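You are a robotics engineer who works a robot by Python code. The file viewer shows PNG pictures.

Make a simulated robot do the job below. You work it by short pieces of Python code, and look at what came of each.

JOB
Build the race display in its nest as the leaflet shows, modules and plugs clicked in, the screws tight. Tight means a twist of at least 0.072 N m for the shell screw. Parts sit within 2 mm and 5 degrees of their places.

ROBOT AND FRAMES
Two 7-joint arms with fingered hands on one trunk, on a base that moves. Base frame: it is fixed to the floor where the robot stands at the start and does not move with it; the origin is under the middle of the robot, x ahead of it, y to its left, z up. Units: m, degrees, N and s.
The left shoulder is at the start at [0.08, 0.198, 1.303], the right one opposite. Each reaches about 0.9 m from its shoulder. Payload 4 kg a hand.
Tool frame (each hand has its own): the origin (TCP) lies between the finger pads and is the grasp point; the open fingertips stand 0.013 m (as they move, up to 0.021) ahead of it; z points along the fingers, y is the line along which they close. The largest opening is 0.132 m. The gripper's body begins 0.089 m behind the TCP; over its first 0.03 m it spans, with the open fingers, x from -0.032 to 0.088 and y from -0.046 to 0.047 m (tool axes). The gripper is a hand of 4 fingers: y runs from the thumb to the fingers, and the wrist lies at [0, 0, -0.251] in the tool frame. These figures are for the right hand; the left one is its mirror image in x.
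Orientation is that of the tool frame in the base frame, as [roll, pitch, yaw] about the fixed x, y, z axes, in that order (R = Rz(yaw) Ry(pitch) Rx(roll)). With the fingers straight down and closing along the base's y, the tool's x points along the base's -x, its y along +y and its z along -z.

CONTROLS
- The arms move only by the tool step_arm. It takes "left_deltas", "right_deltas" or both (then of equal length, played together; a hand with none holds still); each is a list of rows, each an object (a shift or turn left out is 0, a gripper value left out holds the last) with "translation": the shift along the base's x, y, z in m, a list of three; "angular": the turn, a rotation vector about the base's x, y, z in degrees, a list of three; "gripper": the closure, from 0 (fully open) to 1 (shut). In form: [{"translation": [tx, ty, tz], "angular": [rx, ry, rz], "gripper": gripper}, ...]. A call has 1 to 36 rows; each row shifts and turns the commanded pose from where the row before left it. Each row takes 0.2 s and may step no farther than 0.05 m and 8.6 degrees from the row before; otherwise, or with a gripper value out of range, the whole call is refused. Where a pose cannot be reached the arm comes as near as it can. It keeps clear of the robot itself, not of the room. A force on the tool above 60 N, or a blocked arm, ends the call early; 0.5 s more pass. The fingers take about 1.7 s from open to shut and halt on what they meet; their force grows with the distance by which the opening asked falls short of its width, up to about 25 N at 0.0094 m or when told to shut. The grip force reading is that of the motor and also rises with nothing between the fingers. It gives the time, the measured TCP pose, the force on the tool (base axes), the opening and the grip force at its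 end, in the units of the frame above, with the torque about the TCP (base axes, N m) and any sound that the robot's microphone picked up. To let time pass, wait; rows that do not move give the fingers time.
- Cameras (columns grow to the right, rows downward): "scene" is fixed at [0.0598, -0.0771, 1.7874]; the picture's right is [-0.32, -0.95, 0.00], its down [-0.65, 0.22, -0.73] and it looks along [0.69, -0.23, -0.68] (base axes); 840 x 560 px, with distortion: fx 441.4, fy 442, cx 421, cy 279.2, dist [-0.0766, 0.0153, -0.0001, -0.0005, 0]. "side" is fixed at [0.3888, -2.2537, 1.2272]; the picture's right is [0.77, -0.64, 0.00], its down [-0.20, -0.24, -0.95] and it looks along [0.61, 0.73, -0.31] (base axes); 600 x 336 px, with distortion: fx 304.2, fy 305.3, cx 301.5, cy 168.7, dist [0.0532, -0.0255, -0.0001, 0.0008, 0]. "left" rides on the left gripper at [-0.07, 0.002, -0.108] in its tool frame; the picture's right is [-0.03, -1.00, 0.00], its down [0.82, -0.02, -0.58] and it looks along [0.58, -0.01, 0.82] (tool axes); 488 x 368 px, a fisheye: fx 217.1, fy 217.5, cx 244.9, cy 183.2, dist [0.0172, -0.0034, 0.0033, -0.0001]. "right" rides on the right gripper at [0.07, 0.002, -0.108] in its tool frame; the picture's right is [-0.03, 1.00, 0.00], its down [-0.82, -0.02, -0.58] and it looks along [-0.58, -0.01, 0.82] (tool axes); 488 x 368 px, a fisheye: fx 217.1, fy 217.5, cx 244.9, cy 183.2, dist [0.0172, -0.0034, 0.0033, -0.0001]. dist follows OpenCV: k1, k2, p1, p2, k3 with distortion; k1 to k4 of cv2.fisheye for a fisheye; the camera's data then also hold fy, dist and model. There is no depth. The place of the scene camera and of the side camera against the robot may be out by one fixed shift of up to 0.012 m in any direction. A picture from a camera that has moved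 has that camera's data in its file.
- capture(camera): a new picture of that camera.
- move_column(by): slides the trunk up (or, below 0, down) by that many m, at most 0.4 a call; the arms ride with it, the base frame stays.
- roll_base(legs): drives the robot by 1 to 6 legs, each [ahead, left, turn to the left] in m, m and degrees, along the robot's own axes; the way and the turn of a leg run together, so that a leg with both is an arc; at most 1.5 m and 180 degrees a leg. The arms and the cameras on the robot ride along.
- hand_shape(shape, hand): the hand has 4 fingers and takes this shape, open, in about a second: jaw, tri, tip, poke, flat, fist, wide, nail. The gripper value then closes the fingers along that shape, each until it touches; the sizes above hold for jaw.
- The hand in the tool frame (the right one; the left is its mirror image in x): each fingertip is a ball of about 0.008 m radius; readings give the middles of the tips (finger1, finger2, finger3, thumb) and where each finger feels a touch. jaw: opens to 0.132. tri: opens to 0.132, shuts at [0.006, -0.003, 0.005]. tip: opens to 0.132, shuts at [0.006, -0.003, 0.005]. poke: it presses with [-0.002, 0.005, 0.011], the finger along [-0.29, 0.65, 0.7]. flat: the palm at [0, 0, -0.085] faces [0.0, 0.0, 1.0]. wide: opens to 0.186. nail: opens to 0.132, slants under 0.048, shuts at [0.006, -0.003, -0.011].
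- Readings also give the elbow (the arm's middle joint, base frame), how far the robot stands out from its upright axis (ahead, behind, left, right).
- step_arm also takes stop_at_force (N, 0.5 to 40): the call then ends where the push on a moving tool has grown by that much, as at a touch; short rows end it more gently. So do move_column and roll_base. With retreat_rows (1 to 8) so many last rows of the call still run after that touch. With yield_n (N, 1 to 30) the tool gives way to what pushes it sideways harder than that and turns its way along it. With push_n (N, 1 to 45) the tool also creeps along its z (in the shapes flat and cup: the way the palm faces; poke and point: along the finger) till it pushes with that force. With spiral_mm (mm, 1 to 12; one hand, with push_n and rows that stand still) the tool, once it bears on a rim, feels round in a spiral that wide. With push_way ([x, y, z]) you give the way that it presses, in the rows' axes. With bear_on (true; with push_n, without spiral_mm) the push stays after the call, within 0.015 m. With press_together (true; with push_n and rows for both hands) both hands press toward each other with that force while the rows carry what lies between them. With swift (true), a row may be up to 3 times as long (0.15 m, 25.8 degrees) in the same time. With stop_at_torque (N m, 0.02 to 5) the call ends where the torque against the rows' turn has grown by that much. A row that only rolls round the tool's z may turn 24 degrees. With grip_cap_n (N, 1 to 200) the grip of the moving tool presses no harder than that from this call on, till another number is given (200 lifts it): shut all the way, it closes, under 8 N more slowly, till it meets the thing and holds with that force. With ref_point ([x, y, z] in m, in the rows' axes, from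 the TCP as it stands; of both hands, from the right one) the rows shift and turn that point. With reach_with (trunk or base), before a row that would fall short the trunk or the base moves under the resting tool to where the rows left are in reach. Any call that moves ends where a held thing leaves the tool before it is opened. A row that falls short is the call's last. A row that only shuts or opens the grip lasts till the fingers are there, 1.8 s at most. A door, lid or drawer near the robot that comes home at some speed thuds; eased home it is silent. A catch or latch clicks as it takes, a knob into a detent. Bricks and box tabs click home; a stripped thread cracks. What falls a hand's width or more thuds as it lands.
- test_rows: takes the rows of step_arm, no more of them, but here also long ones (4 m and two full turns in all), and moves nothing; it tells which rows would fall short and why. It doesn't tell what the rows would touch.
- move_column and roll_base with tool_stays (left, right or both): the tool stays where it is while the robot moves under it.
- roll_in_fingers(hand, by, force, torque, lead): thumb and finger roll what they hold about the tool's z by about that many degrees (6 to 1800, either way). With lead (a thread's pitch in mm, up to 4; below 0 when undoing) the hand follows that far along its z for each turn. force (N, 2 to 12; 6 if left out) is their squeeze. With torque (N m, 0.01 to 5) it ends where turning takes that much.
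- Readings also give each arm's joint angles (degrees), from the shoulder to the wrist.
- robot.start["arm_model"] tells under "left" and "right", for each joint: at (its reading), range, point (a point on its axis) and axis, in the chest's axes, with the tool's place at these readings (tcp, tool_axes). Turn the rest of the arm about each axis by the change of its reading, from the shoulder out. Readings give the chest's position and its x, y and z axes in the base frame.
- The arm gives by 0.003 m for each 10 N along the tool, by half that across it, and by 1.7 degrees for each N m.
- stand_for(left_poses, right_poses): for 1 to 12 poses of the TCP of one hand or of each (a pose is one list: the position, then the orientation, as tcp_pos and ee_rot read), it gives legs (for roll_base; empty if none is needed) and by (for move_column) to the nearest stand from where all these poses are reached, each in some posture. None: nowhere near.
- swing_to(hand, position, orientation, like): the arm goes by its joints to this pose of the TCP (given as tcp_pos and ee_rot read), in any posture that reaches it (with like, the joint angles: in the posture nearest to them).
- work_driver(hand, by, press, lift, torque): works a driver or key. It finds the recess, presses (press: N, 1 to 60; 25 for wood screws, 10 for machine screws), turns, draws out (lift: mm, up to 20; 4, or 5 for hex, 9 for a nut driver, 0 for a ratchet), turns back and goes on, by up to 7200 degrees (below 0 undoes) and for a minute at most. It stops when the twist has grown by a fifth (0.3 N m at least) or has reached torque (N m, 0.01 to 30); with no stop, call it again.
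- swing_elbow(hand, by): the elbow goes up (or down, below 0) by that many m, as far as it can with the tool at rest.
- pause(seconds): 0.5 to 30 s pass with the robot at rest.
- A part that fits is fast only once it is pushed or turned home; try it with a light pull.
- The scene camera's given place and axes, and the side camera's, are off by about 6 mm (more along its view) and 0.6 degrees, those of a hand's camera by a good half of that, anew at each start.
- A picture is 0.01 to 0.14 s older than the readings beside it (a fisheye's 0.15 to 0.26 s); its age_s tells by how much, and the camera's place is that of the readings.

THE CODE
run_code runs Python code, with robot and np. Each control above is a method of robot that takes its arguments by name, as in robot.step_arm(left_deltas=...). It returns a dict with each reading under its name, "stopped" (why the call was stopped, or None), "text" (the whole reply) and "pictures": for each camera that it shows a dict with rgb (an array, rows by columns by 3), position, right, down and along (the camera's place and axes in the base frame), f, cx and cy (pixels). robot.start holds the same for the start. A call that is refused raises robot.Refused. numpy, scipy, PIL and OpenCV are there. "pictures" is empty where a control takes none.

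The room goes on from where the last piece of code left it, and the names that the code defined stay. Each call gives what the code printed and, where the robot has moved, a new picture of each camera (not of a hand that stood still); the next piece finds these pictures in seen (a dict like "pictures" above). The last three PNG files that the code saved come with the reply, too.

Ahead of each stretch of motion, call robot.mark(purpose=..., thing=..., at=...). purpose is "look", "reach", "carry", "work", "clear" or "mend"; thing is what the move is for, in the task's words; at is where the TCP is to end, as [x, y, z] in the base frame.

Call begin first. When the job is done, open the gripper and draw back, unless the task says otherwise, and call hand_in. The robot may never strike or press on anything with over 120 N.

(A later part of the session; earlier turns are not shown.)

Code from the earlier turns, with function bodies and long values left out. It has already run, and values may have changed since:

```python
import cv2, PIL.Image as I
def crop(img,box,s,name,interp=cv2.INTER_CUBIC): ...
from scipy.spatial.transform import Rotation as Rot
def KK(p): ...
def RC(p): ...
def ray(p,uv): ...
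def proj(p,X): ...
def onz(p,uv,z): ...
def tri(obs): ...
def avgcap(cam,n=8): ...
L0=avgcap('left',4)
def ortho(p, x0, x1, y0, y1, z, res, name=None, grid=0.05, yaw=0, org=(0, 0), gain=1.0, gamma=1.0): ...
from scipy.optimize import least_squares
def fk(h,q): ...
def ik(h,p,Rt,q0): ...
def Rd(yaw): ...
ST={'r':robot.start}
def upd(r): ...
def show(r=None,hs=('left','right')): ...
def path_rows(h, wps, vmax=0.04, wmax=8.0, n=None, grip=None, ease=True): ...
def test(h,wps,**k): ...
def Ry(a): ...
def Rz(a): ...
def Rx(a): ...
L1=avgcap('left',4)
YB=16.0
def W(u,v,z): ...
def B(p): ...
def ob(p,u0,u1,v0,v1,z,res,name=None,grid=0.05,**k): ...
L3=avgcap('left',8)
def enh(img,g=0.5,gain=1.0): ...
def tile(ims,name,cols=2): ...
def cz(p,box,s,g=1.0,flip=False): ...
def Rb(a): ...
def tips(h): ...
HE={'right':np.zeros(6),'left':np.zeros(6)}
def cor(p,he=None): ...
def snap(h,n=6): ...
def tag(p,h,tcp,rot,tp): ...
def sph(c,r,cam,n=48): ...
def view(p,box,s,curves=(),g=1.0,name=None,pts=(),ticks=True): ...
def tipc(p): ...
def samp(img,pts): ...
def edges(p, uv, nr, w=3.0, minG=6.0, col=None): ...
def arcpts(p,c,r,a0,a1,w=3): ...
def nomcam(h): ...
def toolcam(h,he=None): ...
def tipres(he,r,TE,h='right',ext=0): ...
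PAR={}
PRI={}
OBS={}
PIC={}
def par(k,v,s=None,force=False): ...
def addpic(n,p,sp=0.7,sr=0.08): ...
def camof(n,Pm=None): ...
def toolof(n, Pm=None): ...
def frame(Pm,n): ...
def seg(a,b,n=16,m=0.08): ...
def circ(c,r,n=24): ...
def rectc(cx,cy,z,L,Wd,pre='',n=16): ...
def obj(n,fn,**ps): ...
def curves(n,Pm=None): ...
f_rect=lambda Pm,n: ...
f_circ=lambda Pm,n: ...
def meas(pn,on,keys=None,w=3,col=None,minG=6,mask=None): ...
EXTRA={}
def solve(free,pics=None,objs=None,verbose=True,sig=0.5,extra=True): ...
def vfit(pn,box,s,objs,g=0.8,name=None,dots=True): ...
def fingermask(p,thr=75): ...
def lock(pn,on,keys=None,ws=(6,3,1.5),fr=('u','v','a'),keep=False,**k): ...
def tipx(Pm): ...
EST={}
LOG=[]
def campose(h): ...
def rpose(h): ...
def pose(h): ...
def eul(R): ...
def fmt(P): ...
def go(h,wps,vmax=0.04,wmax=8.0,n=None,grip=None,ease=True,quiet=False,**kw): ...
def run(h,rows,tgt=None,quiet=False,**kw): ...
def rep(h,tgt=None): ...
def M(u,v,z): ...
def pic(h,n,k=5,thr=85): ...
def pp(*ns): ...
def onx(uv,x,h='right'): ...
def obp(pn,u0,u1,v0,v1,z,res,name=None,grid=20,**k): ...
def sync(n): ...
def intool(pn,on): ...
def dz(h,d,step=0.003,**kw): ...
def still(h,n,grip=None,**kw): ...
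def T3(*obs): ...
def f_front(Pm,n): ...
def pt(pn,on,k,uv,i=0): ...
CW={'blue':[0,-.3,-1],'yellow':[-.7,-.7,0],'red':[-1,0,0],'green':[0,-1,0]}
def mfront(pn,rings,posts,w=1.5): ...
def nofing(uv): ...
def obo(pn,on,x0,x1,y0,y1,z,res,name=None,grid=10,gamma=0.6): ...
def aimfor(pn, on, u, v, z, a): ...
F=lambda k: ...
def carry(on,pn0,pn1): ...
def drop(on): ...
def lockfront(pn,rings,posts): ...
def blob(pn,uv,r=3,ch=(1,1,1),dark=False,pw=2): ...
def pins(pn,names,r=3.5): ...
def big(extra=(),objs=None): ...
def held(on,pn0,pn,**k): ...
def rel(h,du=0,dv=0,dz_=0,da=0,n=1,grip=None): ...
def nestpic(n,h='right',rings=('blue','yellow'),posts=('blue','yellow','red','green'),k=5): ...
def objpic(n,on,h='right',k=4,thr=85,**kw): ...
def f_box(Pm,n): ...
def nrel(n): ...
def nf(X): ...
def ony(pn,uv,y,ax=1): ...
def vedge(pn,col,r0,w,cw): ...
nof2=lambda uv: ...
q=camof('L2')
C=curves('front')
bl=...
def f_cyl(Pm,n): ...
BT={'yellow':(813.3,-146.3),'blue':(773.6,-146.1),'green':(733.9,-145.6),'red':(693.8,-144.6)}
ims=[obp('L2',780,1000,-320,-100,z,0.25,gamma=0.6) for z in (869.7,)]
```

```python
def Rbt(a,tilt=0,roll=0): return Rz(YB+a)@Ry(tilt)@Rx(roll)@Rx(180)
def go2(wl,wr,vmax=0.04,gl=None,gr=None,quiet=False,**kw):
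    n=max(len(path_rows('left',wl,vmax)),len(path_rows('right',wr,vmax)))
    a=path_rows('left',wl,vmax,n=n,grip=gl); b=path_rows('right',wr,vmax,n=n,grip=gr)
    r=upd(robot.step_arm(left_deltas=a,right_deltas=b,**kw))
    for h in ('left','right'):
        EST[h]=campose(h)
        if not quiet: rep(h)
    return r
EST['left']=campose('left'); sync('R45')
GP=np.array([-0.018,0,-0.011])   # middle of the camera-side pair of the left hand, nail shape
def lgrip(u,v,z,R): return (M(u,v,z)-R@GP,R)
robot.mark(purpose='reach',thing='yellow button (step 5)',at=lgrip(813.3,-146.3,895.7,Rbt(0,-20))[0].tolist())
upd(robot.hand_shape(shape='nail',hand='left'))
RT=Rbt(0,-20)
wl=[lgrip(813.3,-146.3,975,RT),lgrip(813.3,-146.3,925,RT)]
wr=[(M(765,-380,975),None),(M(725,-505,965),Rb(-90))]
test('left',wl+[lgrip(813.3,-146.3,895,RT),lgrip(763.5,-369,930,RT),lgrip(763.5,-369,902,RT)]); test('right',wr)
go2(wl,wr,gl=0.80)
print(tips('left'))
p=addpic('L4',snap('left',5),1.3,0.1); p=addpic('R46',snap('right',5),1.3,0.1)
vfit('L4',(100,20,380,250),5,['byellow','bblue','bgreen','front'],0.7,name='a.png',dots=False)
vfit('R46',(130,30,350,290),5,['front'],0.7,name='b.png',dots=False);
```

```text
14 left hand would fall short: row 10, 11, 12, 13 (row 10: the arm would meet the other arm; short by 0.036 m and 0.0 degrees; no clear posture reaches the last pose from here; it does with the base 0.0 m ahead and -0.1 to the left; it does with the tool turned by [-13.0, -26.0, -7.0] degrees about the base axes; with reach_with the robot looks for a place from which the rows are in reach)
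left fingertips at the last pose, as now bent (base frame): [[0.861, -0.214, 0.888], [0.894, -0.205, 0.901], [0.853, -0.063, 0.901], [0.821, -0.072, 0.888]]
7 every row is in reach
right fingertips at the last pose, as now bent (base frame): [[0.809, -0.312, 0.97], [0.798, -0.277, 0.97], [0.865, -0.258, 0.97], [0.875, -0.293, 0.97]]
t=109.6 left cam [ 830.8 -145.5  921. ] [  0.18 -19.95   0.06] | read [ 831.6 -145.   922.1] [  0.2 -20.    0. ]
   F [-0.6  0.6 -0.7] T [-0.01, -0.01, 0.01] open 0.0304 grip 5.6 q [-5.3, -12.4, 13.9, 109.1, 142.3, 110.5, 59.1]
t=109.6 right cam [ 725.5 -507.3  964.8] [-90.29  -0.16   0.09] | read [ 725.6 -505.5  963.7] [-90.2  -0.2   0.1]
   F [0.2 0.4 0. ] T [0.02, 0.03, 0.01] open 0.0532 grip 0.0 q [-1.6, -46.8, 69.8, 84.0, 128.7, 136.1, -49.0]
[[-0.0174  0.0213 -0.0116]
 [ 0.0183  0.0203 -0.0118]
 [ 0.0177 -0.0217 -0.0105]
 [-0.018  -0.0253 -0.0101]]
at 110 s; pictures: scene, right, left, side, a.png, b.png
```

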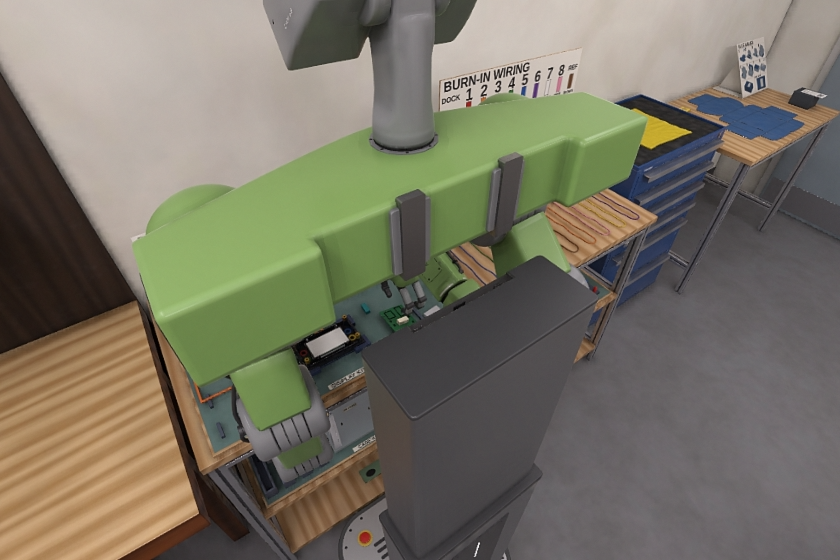

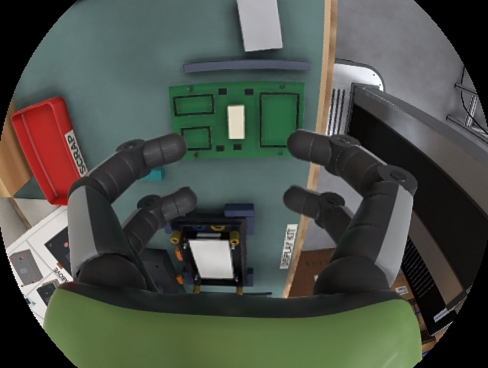

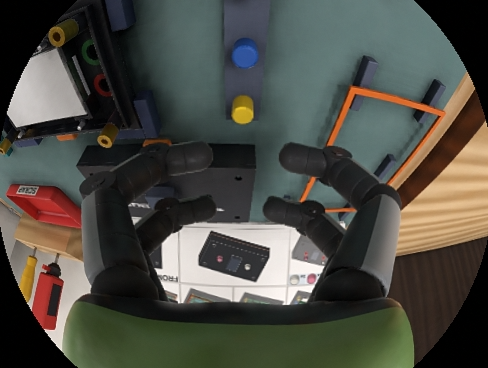

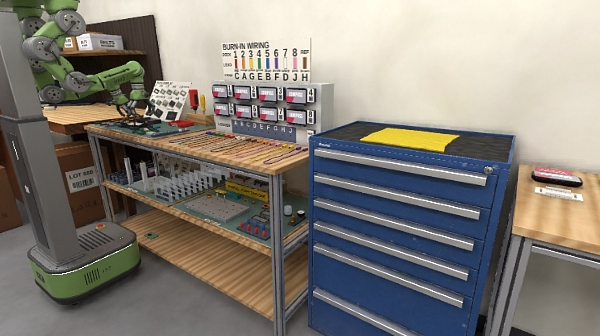

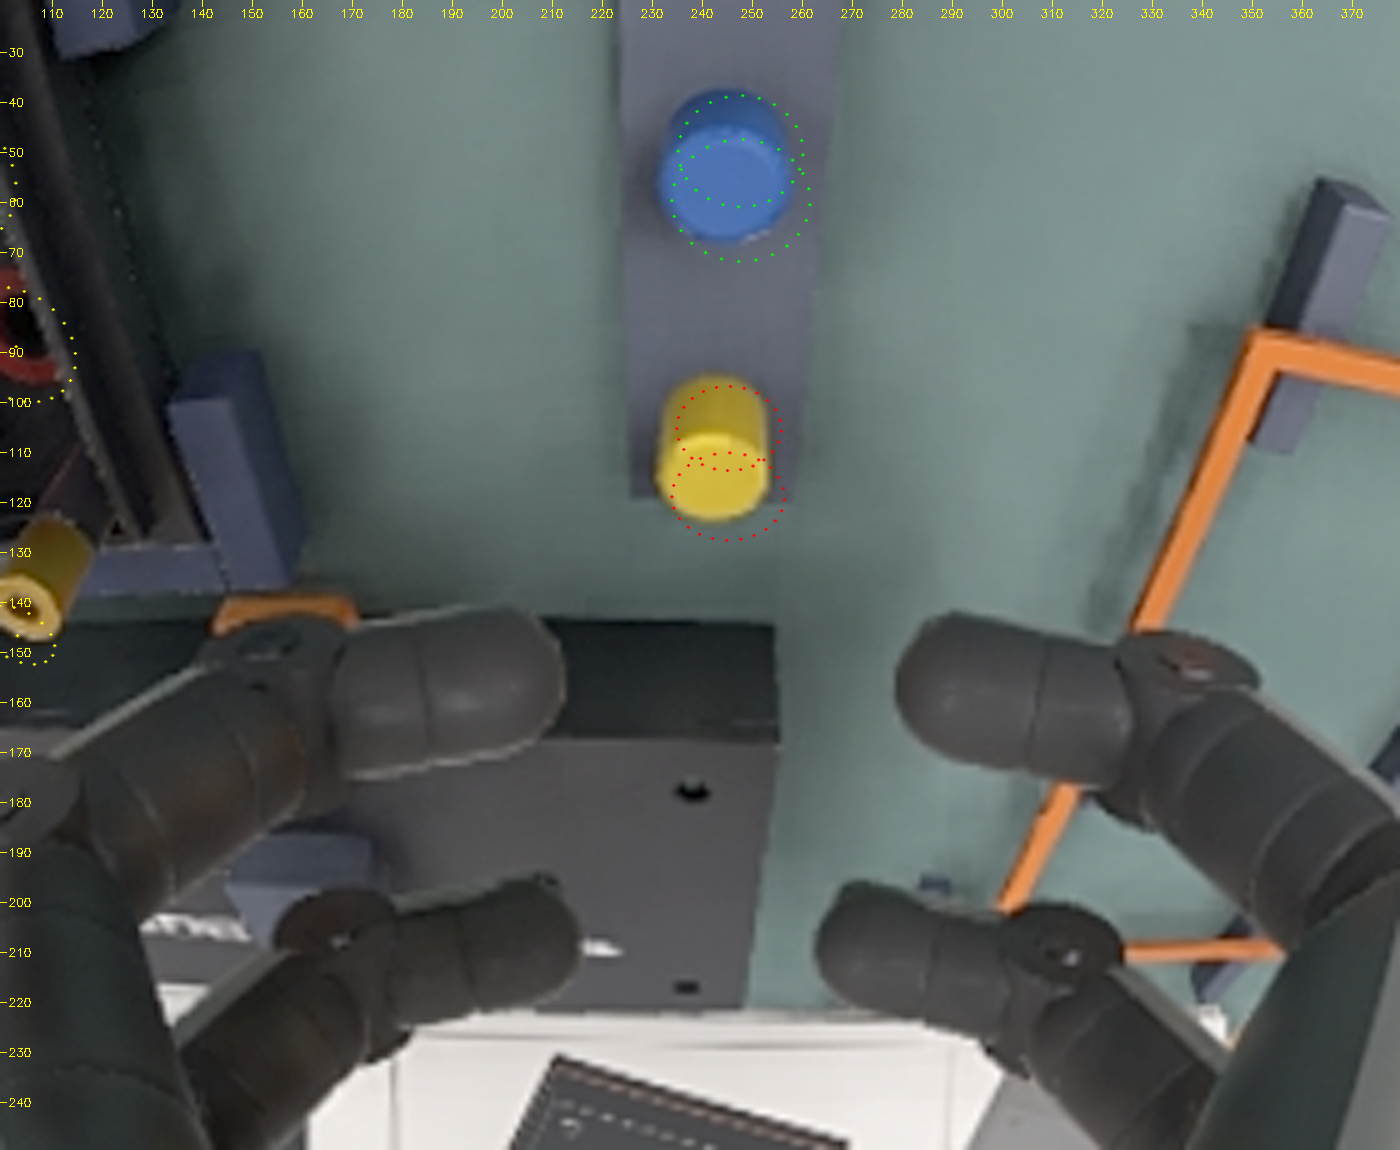

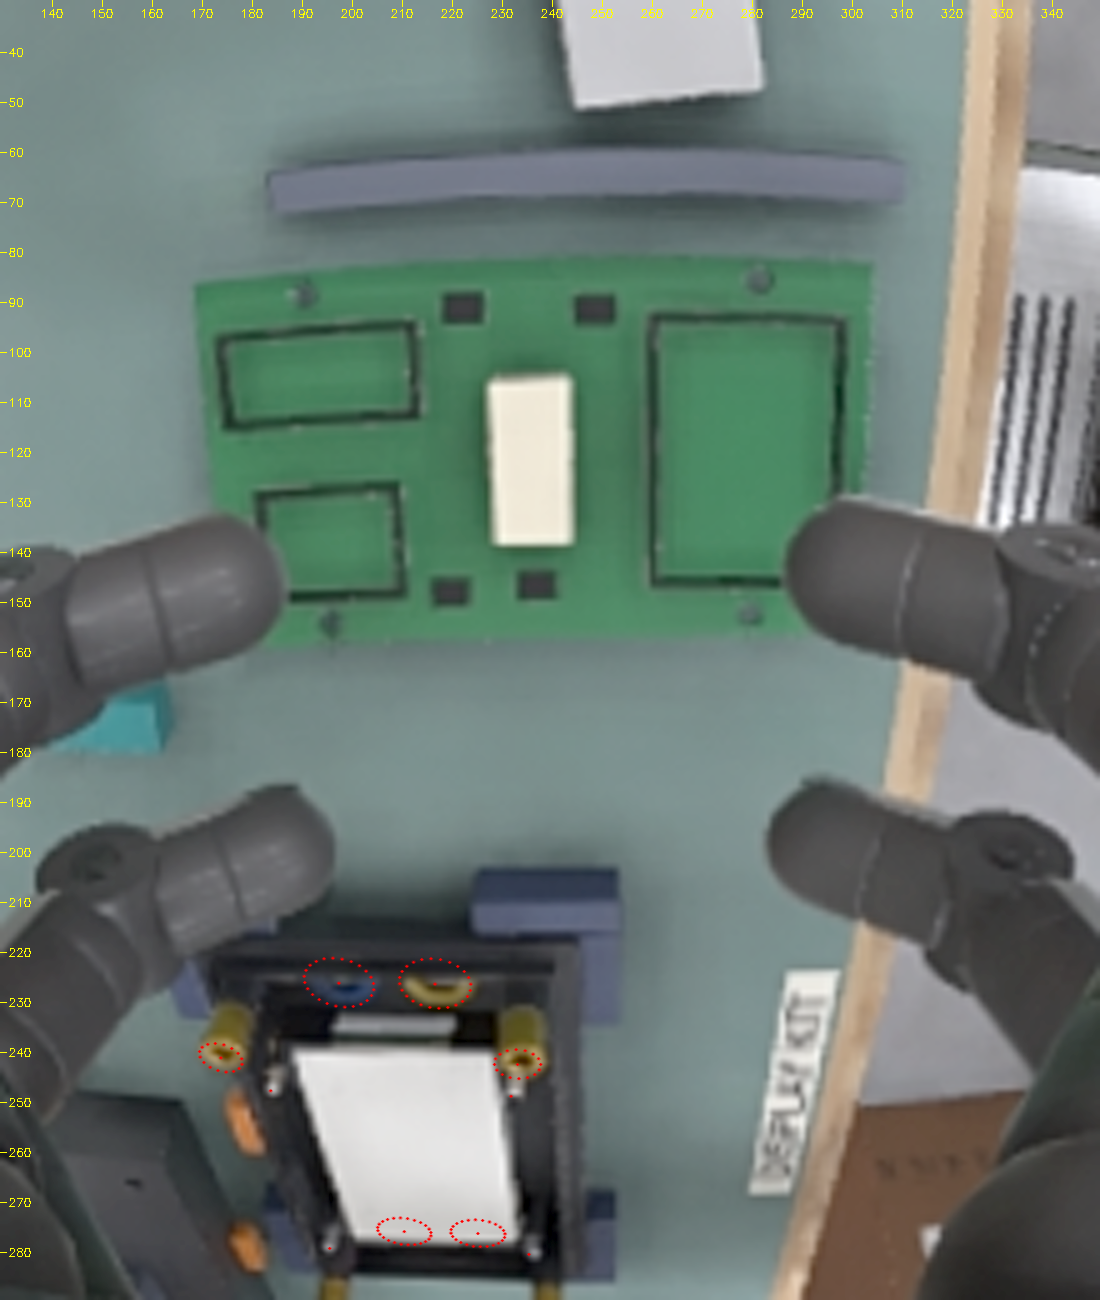

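```python
print(ST['r']['left_elbow'],ST['r']['right_elbow'],PAR['tipr'],PAR['tipe'])
L4=PIC['L4']
TAL=[(L4,[-0.018,0.0213,-0.0114],(198,156.5),15,-40,80,-1),(L4,[-0.018,-0.0253,-0.0103],(293,157),15,110,230,1),(L4,[0.018,0.0208,-0.0116],(203.5,208),12.5,-40,70,-1),(L4,[0.018,-0.0217,-0.0107],(275.5,208),12.5,120,230,1),
 (L3,[-0.018,0.074,0.005],(125.5,145),11.5,-130,20,1),(L3,[-0.018,-0.074,0.005],(357,149),11.5,160,310,1),(L3,[0.018,0.074,0.005],(138,191),10.5,-110,20,1),(L3,[0.018,-0.074,0.005],(343,195),10.5,170,290,1)]
def arcpts2(p,c,r,a0,a1,w=3):
    c=np.array(c,float)
    for it in range(3):
        a=np.radians(np.linspace(a0,a1,30)); nr=np.c_[np.cos(a),np.sin(a)]
        e,ok=edges(p,c+r*nr,nr,w,4); e=e[ok]
        s=least_squares(lambda x:np.r_[np.linalg.norm(e-x[:2],axis=1)-x[2],(x[2]-r)*1],[*c,r],loss='soft_l1',f_scale=0.2); c,r=s.x[:2],s.x[2]; w=1.5
    return e,c,r
TEL=[]
for p,t,c,r_,a0,a1,sg in TAL:
    e,c2,r2=arcpts2(p,c,r_,a0,a1); TEL.append((np.array(t),e)); print(t,c2,round(r2,1),len(e))
def tipxl(Pm):
    he=np.array([Pm[f'he.left.{i}'] for i in range(6)])
    T2=[(t+Pm['tipe']*1e-3*(np.array([0,-np.sign(t[1])*0.92,0.39]) if k<4 else np.array([0,-np.sign(t[1])*0.1,0.99])),e[::5]) for k,(t,e) in enumerate(TEL)]
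    return tipres(he,Pm['tipr']*1e-3,T2,'left')/0.7
EXTRA['tipsL']=tipxl
s=least_squares(lambda x:np.r_[tipxl({**PAR,**{f'he.left.{i}':x[i] for i in range(6)}}),x[:3]/3.5,x[3:]/0.35],np.zeros(6),loss='soft_l1'); print(s.x,np.round(s.fun*0.7,1))
for i in range(6): PAR[f'he.left.{i}']=s.x[i]
HE['left']=s.x.copy(); print(toolcam('left')['position'])
tile([view(L4,(140,125,350,235),6,(),0.6,pts=np.vstack([e for t,e in TEL[:4]])),view(L3,(90,120,390,220),4.5,(),0.7,pts=np.vstack([e for t,e in TEL[4:]]))],'a.png',1)
vfit('L4',(20,0,280,160),5,['byellow','bblue','bgreen','front'],0.7,name='b.png',dots=False);
```

```text
[0.4633, 0.0044, 1.0852] [0.5473, -0.3804, 1.1619] 8.216117145029719 -1.3184157935344303
[-0.018, 0.0213, -0.0114] [199.4651 155.1843] 13.5 29
[-0.018, -0.0253, -0.0103] [292.5853 156.9083] 14.2 30
[0.018, 0.0208, -0.0116] [205.3673 208.1047] 10.5 30
[0.018, -0.0217, -0.0107] [274.1421 209.0671] 11.8 30
[-0.018, 0.074, 0.005] [124.499  145.2957] 12.7 29
[-0.018, -0.074, 0.005] [356.9776 148.9486] 12.4 30
[0.018, 0.074, 0.005] [137.2576 191.0313] 11.0 30
[0.018, -0.074, 0.005] [343.1911 195.272 ] 11.6 25
[ 3.0469  1.326  -2.2685  0.3533  0.1115  0.1054] [ 0.3  0.2  0.2  0.3  0.  -1.  -0.8 -1.4 -1.6 -1.8 -1.8 -1.8 -0.7 -0.5 -0.3 -0.8 -0.9 -1.1 -0.1  0.2  0.4  0.6  0.3  0.1 -0.3 -0.2 -0.5 -0.3  0.8
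  0.7  0.1  0.3  0.4  0.1  0.   0.4 -0.5 -0.7 -0.2 -0.2  1.1 -0.3 -0.1 -0.  -0.1 -0.2 -0.4  0.6  0.3 -0.5  0.7  0.2  0.2]
[-0.0703 -0.001  -0.1106]
at 110 s; pictures: a.png, b.png
```

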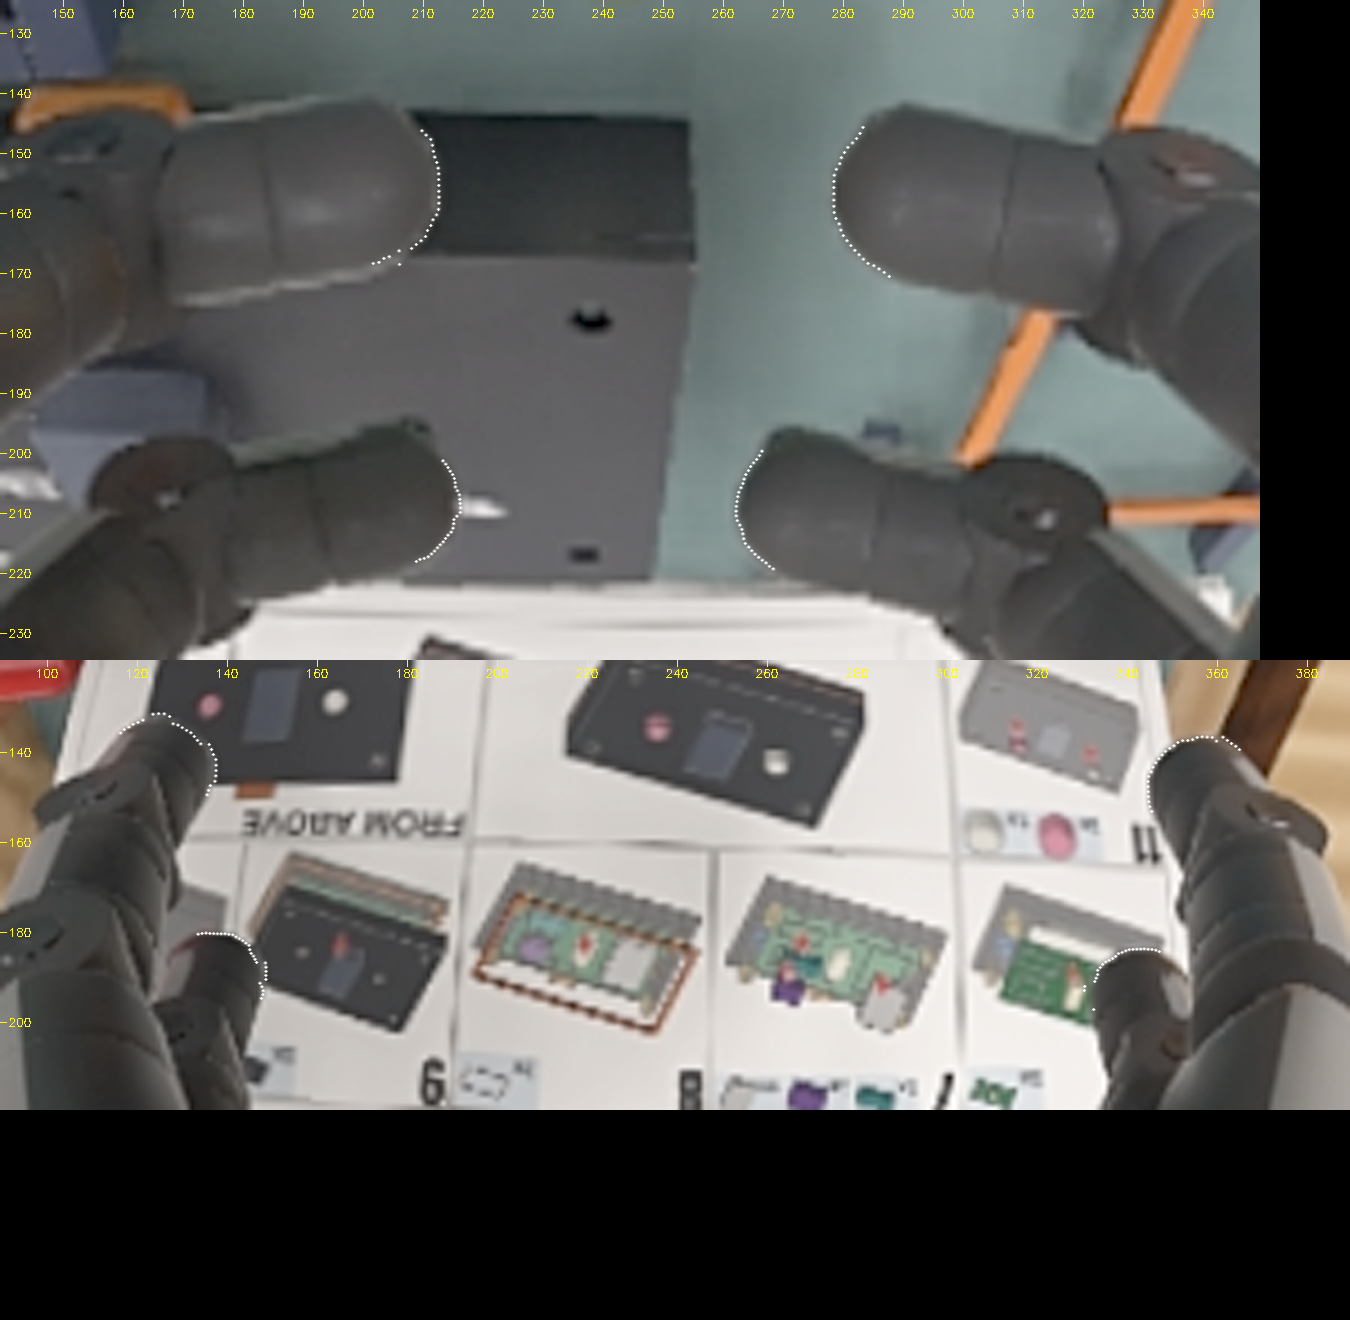

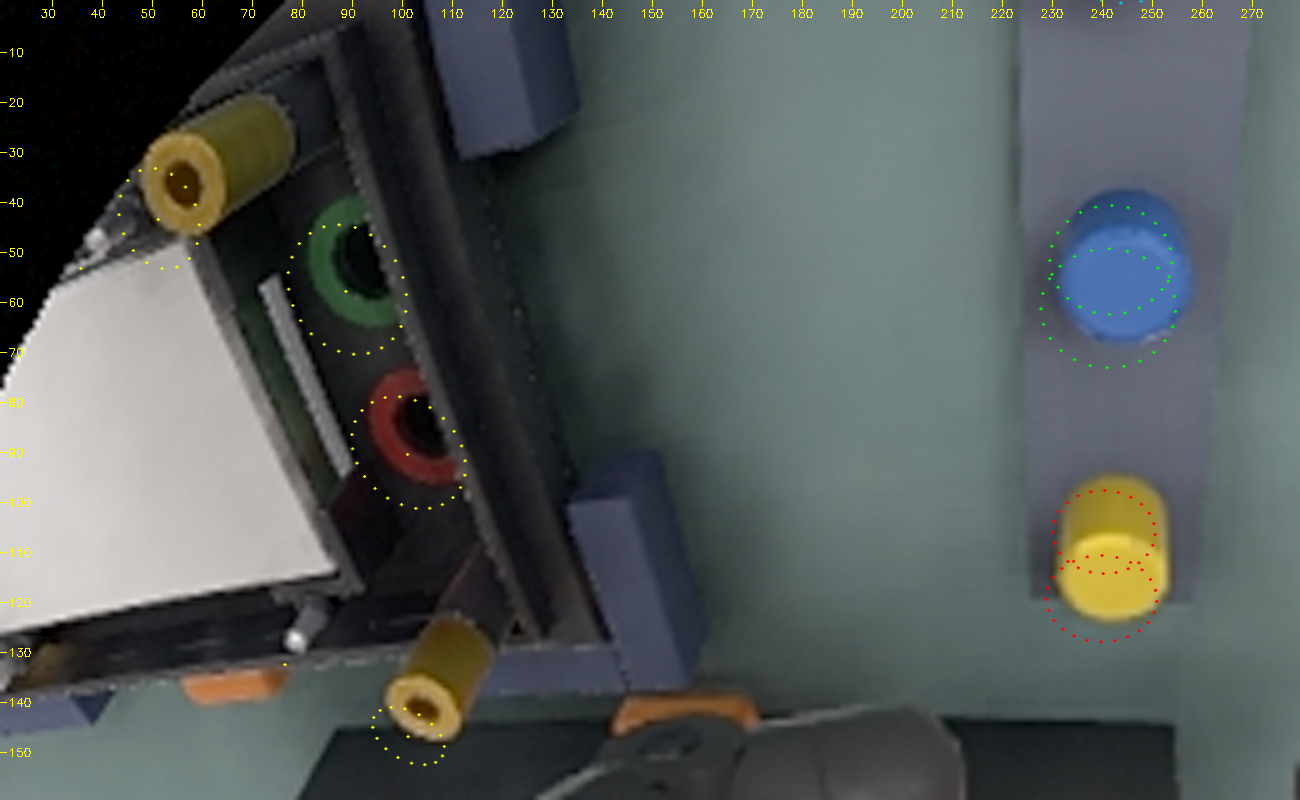

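```python
TEL[1]=(np.array([-0.018,-0.0268,-0.0100]),TEL[1][1])
def loosepic(n,h,k=4,sp=2.5):
    return addpic(n,snap(h,k),sp,0.12)
for i in range(3): PRI[f'pic.L4.{i}']=(0,2.5)
for k,uv in dict(pc_green=(56.3,36.3),pc_red=(104.3,141.2),n_red=(78.7,127.3)).items(): pt('L4','front',k,uv)
solve(['pic.L4'],['L4'],['front'],False,extra=False)
mfront('L4',[],['red','green'],2); meas('L4','front',[('red',range(2,12))],2,CW['red'],4); meas('L4','front',[('green',range(14,23))],2,CW['green'],4)
BC={'yellow':[-.7,-.6,.3],'blue':[.3,0,-.9],'green':[.4,-.8,.4],'red':[-.9,.3,.2]}
def cylsel(pn,on):
    # indices of the top circle's far half and the base circle's near half (the outline)
    q=camof(pn); o,R=frame(PAR,on); d=(q['position']-o)@R; t=np.linspace(0,2*np.pi,24,endpoint=False); c=np.cos(t-np.arctan2(d[1],d[0]))
    return np.where(c<0.1)[0],np.where(c>0.1)[0]
def lockcyl(pn,on,col,fr=('u','v'),top=True,ws=(5,2.5,1.5),mask=None,keep=False):
    far,near=cylsel(pn,on); sv={a:b for a,b in PAR.items() if a.startswith(on+'.')}
    for w in ws:
        meas(pn,on,[('c',far),('b',near)],w,col,4,mask); solve([on+'.'+f for f in fr],[pn],[on],False,extra=False)
    meas(pn,on,[('c',far),('b',near)],ws[-1],col,4,mask)
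    if not keep: PAR.update(sv)
for c in BT:
    for pn in ('R45','L2','R30'): lockcyl(pn,'b'+c,BC[c],ws=(2,1.5))
for c in ('yellow','blue'): lockcyl('L4','b'+c,BC[c],fr=('u','v','h'))
solve(['he.left','pic.L4']+['b'+c for c in BT],['L4','R45','L2','R30'],['front']+['b'+c for c in BT],False)
pp('he.left','pic.L4',*['b'+c for c in BT]); print(intool('L4','byellow')[0],toolcam('left')['position'])
vfit('L4',(20,0,280,160),5,['byellow','bblue','front'],0.7,name='b.png');
```

```text
he.left {'0': 4.23, '1': 0.42, '2': -1.97, '3': -0.06, '4': -0.39, '5': -0.27}
pic.L4 {'0': 1.54, '1': -0.58, '2': 3.67, '3': -0.02, '4': 0.03, '5': 0.06}
byellow {'u': 813.73, 'v': -146.0, 'z': 891.73, 'r': 6.81, 'h': 13.7}
bblue {'u': 773.93, 'v': -145.58, 'z': 890.92, 'r': 6.56, 'h': 17.02}
bgreen {'u': 733.92, 'v': -144.45, 'z': 891.81, 'r': 6.31, 'h': 13.97}
bred {'u': 693.22, 'v': -143.84, 'z': 891.28, 'r': 6.47, 'h': 17.47}
[-28.41  -0.45  24.65] [-0.0709 -0.0022 -0.1098]
at 110 s; pictures: b.png
```

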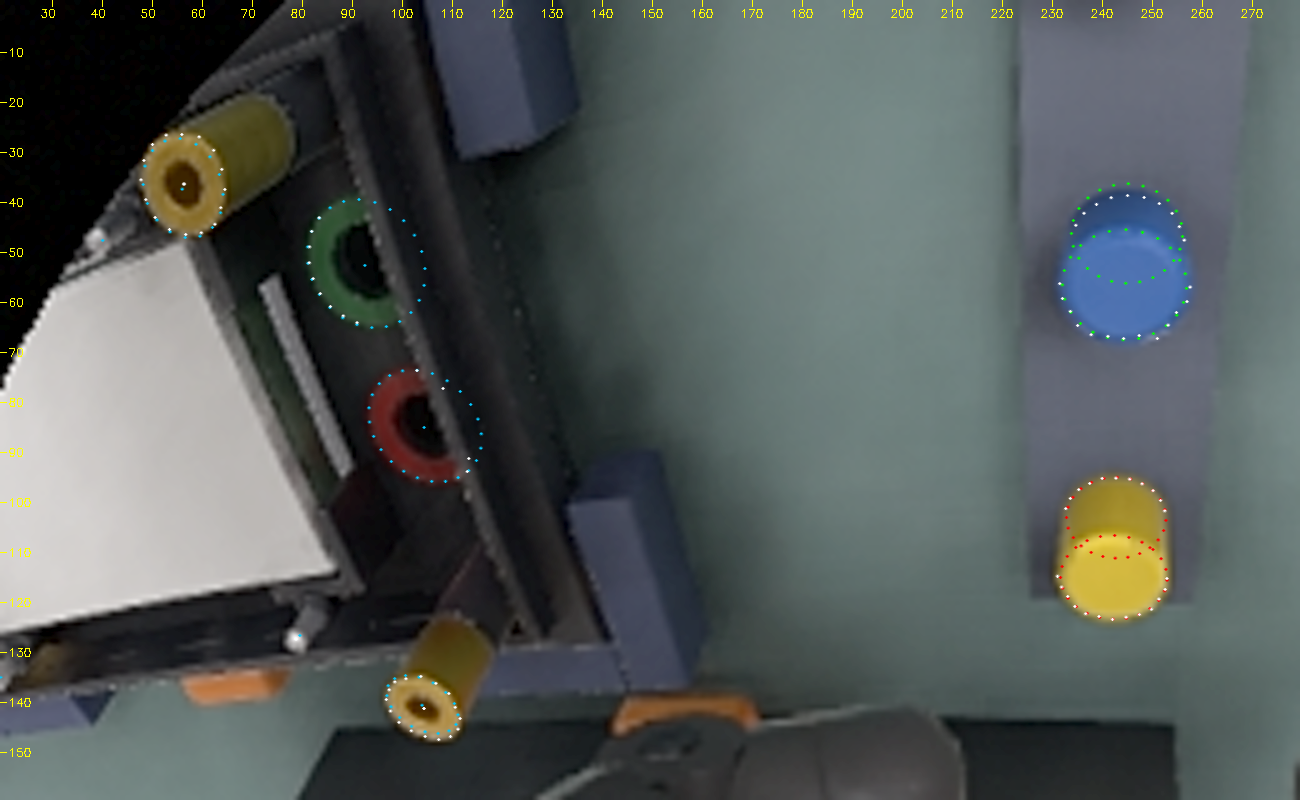

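```python
for c in BT:
    for k,v in (('r',6.9),('h',13.8),('z',891.5)): PAR[f'b{c}.{k}']=v; PRI[f'b{c}.{k}']=(v,0.02 if k!='z' else 0.5)
solve(['pic.L4']+['b'+c for c in BT],['L4','R45','L2','R30'],['front']+['b'+c for c in BT],False,extra=False); pp('byellow','bblue','bgreen','bred')
sync('L4')
def pairmid(h):
    t=tips(h); return (t[0]+t[3])/2
def ingrip(pn,on,h='left'):
    t,R=toolof(pn); o,_=frame(PAR,on); return np.round(B(o-(t+R@pairmid(h)))*1000,2)
b=lambda c,k:PAR[f'b{c}.{k}']
go('left',[lgrip(b('yellow','u'),b('yellow','v')-1.5,899,RT)],vmax=0.012,grip=0.83,grip_cap_n=200)
print(tips('left'))
loosepic('L5','left')
def fm_tips(pn,r=17):
    p=PIC[pn]; t,R=toolof(pn); q=camof(pn); m=np.zeros((368,488),np.uint8)
    for tp in p['tips']:
        a=proj(q,t+R@tp)[0]; bq=proj(q,t+R@(tp+[0,np.sign(tp[1])*0.021,-0.010]))[0]; cv2.line(m,tuple(a.round().astype(int)),tuple(bq.round().astype(int)),1,int(2*r))
    p['fm']=m>0
fm_tips('L5')
for c in ('yellow','blue'): lockcyl('L5','b'+c,BC[c])
solve(['pic.L5'],['L5'],['byellow','bblue'],False,extra=False); print('cap top from pair middle',ingrip('L5','byellow')); pp('pic.L5')
vfit('L5',(160,40,330,230),6,['byellow','bblue'],0.7,name='b.png');
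```

```text
byellow {'u': 813.79, 'v': -146.09, 'z': 891.67, 'r': 6.9, 'h': 13.8}
bblue {'u': 773.72, 'v': -145.71, 'z': 890.96, 'r': 6.9, 'h': 13.8}
bgreen {'u': 734.27, 'v': -144.22, 'z': 891.57, 'r': 6.9, 'h': 13.8}
bred {'u': 692.91, 'v': -144.15, 'z': 891.24, 'r': 6.9, 'h': 13.8}
t=110.8 left cam [ 832.8 -147.8  893. ] [ -0.2  -20.31  -0.17] | read [ 835.9 -147.7  893.1] [ -0.3 -20.2  -0.3] | aim [ 834.5 -147.6  894.8] [ -0. -20.  -0.]
   F [ 0.1 -0.4  0.4] T [-0.02, -0.01, 0.0] open 0.0226 grip 0.0 q [-5.3, -11.6, 10.9, 106.2, 146.4, 102.9, 62.6]
[[-0.0177  0.0187 -0.011 ]
 [ 0.0183  0.0194 -0.0106]
 [ 0.018  -0.0189 -0.0099]
 [-0.0187 -0.0189 -0.0108]]
cap top from pair middle [  3.12   2.33 -10.37]
pic.L5 {'0': -1.02, '1': -1.2, '2': 5.1, '3': 0.0, '4': -0.02, '5': 0.02}
at 111 s; pictures: scene, left, side, b.png
```

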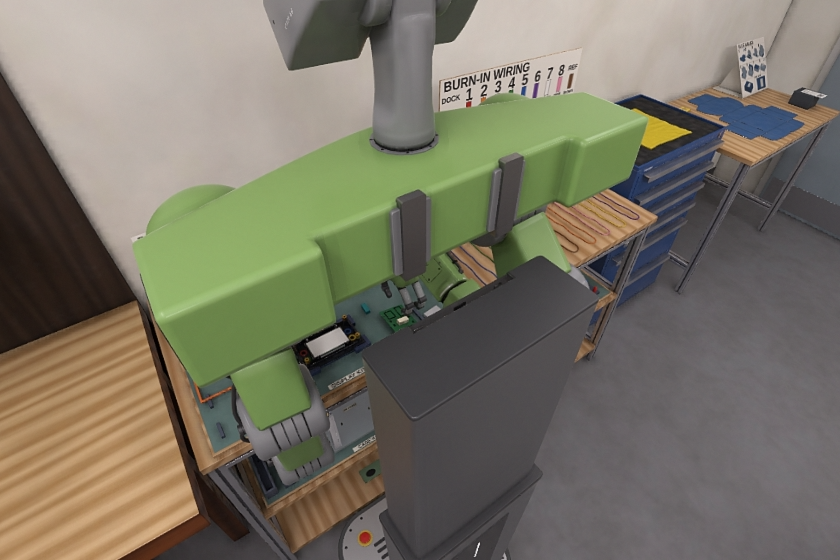

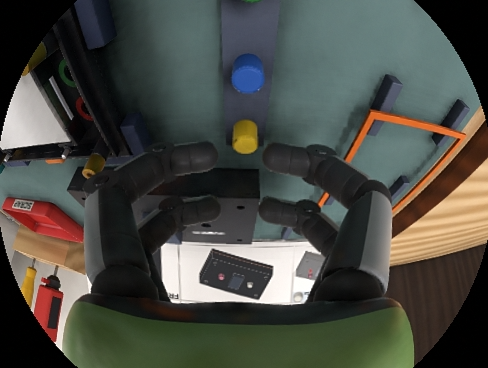

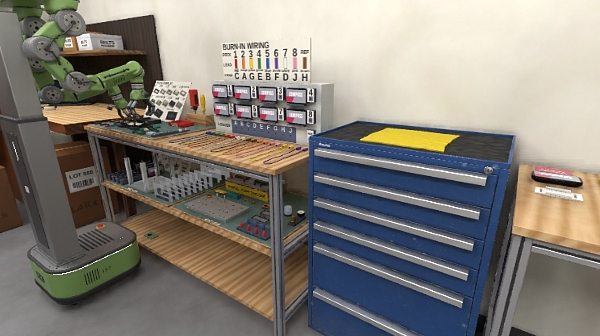

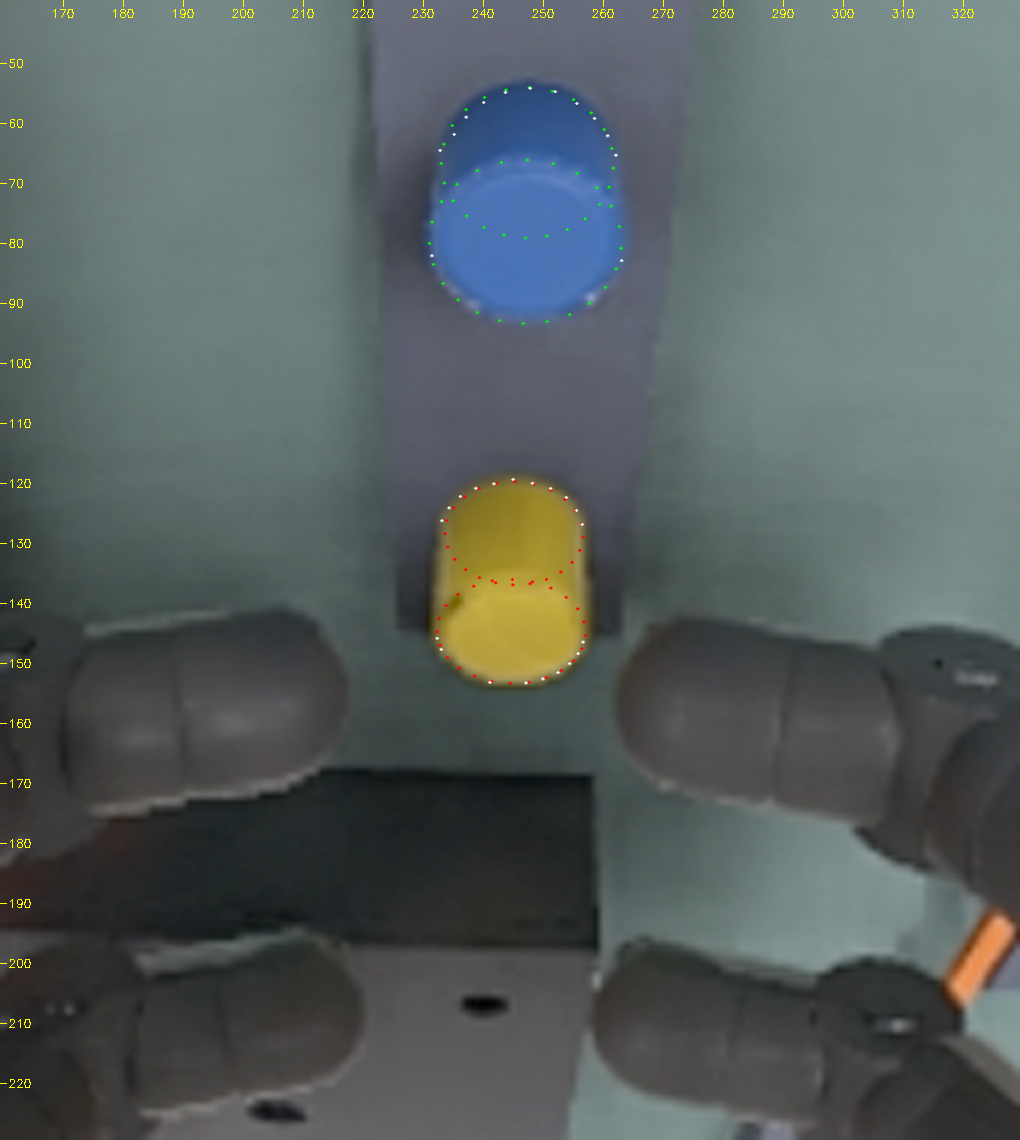

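```python
run('left',rel('left',3.0,2.2,-6.0,n=3)+rel('left',n=1),stop_at_force=3,quiet=True)
loosepic('L6','left',3); fm_tips('L6')
for c in ('yellow','blue'): lockcyl('L6','b'+c,BC[c])
solve(['pic.L6'],['L6'],['byellow','bblue'],False,extra=False); g=ingrip('L6','byellow'); print('cap top from pair middle',g)
if np.hypot(g[0],g[1])<1.6 and -6<g[2]<-2:
    still('left',4,grip=1.0,grip_cap_n=5); print(tips('left'))
    loosepic('L7','left',3); vfit('L7',(180,100,310,230),7,[],0.7,name='b.png');
```

```text
cap top from pair middle [-3.25  0.25 -2.91]
at 112 s; pictures: scene, left, side
```

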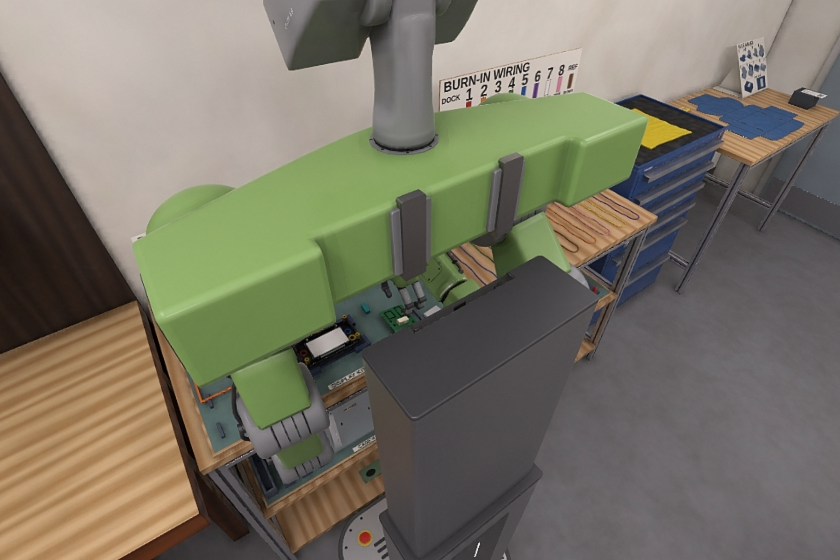

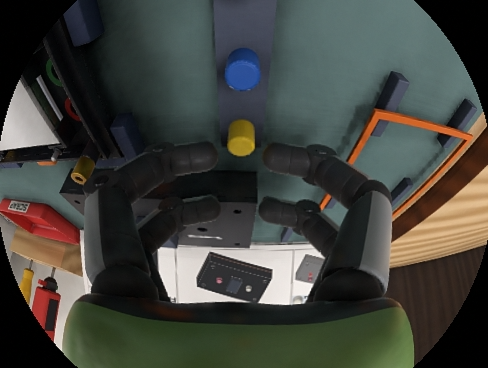

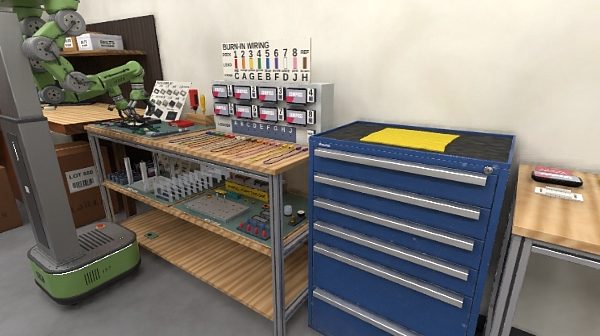

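```python
def lfront_side(pn):
    for w in (4,2,1.5):
        mfront(pn,[],['red'],w); meas(pn,'front',[('red',range(2,12))],w,CW['red'],4); meas(pn,'front',[('green',range(14,23))],w,CW['green'],4)
        solve(['pic.'+pn],[pn],['front','byellow','bblue','bgreen','bred'],False,extra=False)
for pn in ('L5','L6'):
    lfront_side(pn); pp('pic.'+pn); print(ingrip(pn,'byellow'),fmt(toolof(pn)))
print([ (fmt(l[2]),fmt(l[3])) for l in LOG[-2:]])
vfit('L6',(30,40,300,200),5,['byellow','bblue','front'],0.6,name='b.png');
```

```text
pic.L5 {'0': -0.36, '1': -0.99, '2': 4.48, '3': -0.03, '4': -0.01, '5': 0.08}
[ 2.45  2.26 -9.72] [ 832.2 -148.5  897.5] [ -0.11 -20.31  -0.2 ]
pic.L6 {'0': -0.65, '1': -0.7, '2': 2.26, '3': -0.0, '4': 0.0, '5': 0.03}
[-3.24  0.27 -2.9 ] [ 837.9 -146.6  890.6] [ -0.14 -20.17  -0.33]
[('[ 832.8 -147.8  893. ] [ -0.2  -20.31  -0.17]', '[ 835.9 -147.7  893.1] [ -0.3 -20.2  -0.3]'), ('[ 838.7 -146.1  888.4] [ -0.18 -20.17  -0.33]', '[ 839.3 -145.3  888. ] [ -0.3 -20.2  -0.3]')]
at 112 s; pictures: b.png
```

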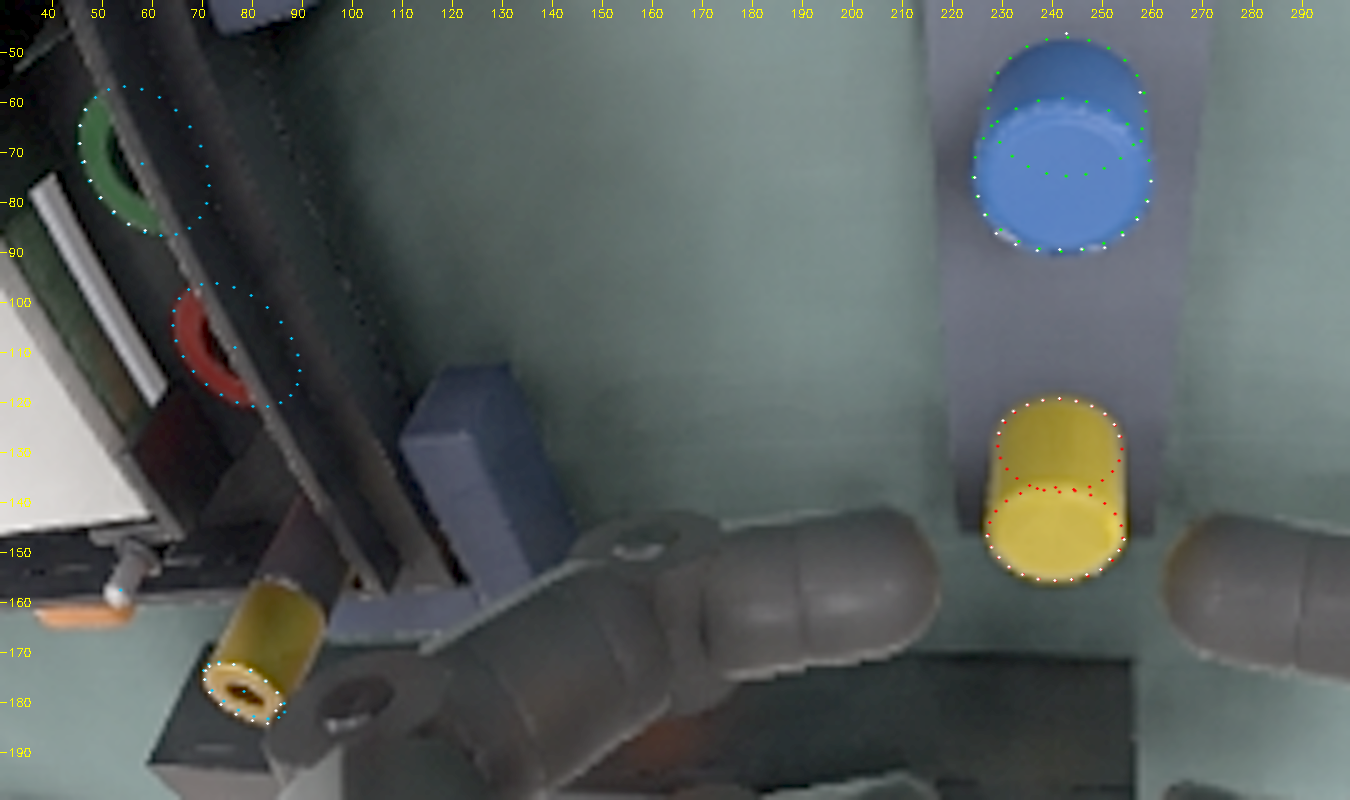

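```python
ZZ=rel('x',n=2)
def go(h,wps,vmax=0.04,wmax=8.0,n=None,grip=None,ease=True,quiet=False,settle=2,**kw):
    rows=path_rows(h,wps,vmax,wmax,n,grip,ease); p,R=pose(h)
    for w in rows: p=p+w['translation']; R=Rot.from_rotvec(w['angular'],degrees=True).as_matrix()@R
    return run(h,rows+rel(h,n=2)[:settle],(p,R),quiet,**kw)
def btnpic(n,cs,k=3):
    loosepic(n,'left',k); fm_tips(n)
    for c in cs: lockcyl(n,'b'+c,BC[c])
    solve(['pic.'+n],[n],['b'+c for c in cs],False,extra=False); lfront_side(n); sync(n)
    g=ingrip(n,'b'+cs[0]); print('cap top from pair middle',g); return g
run('left',rel('left',-3.2,0.25,1.3,n=2)+ZZ,quiet=True)
g=btnpic('L7',['yellow','blue'])
if np.hypot(g[0],g[1])<1.3 and -6<g[2]<-2:
    still('left',4,grip=1.0,grip_cap_n=5); print(tips('left'))
    loosepic('L8','left',3); vfit('L8',(180,100,310,230),7,[],0.7,name='b.png');
```

```text
cap top from pair middle [ 0.5   0.46 -3.82]
t=115.0 left cam [ 833.8 -145.7  887.3] [ -0.2  -20.1   -0.36] | read [ 835.4 -145.8  889.4] [ -0.2 -20.2  -0.3]
   F [-0.2  0.5  1. ] T [0.01, 0.03, -0.05] open 0.003 grip 2.9 q [-4.8, -11.4, 10.6, 105.6, 147.0, 102.0, 62.6]
   > left_mean force: [0.14, 0.06, 0.74]
   > left_touch: [[-0.0223, 0.0076, -0.0057], -, -, [-0.0211, -0.0074, -0.0058]]
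   > right_mean force: [0.05, -0.01, 0.05]
[[-0.0183  0.0124 -0.0116]
 [ 0.0181  0.0067 -0.0111]
 [ 0.0177 -0.0062 -0.0112]
 [-0.0182 -0.0118 -0.0106]]
at 115 s; pictures: scene, left, side, b.png
```

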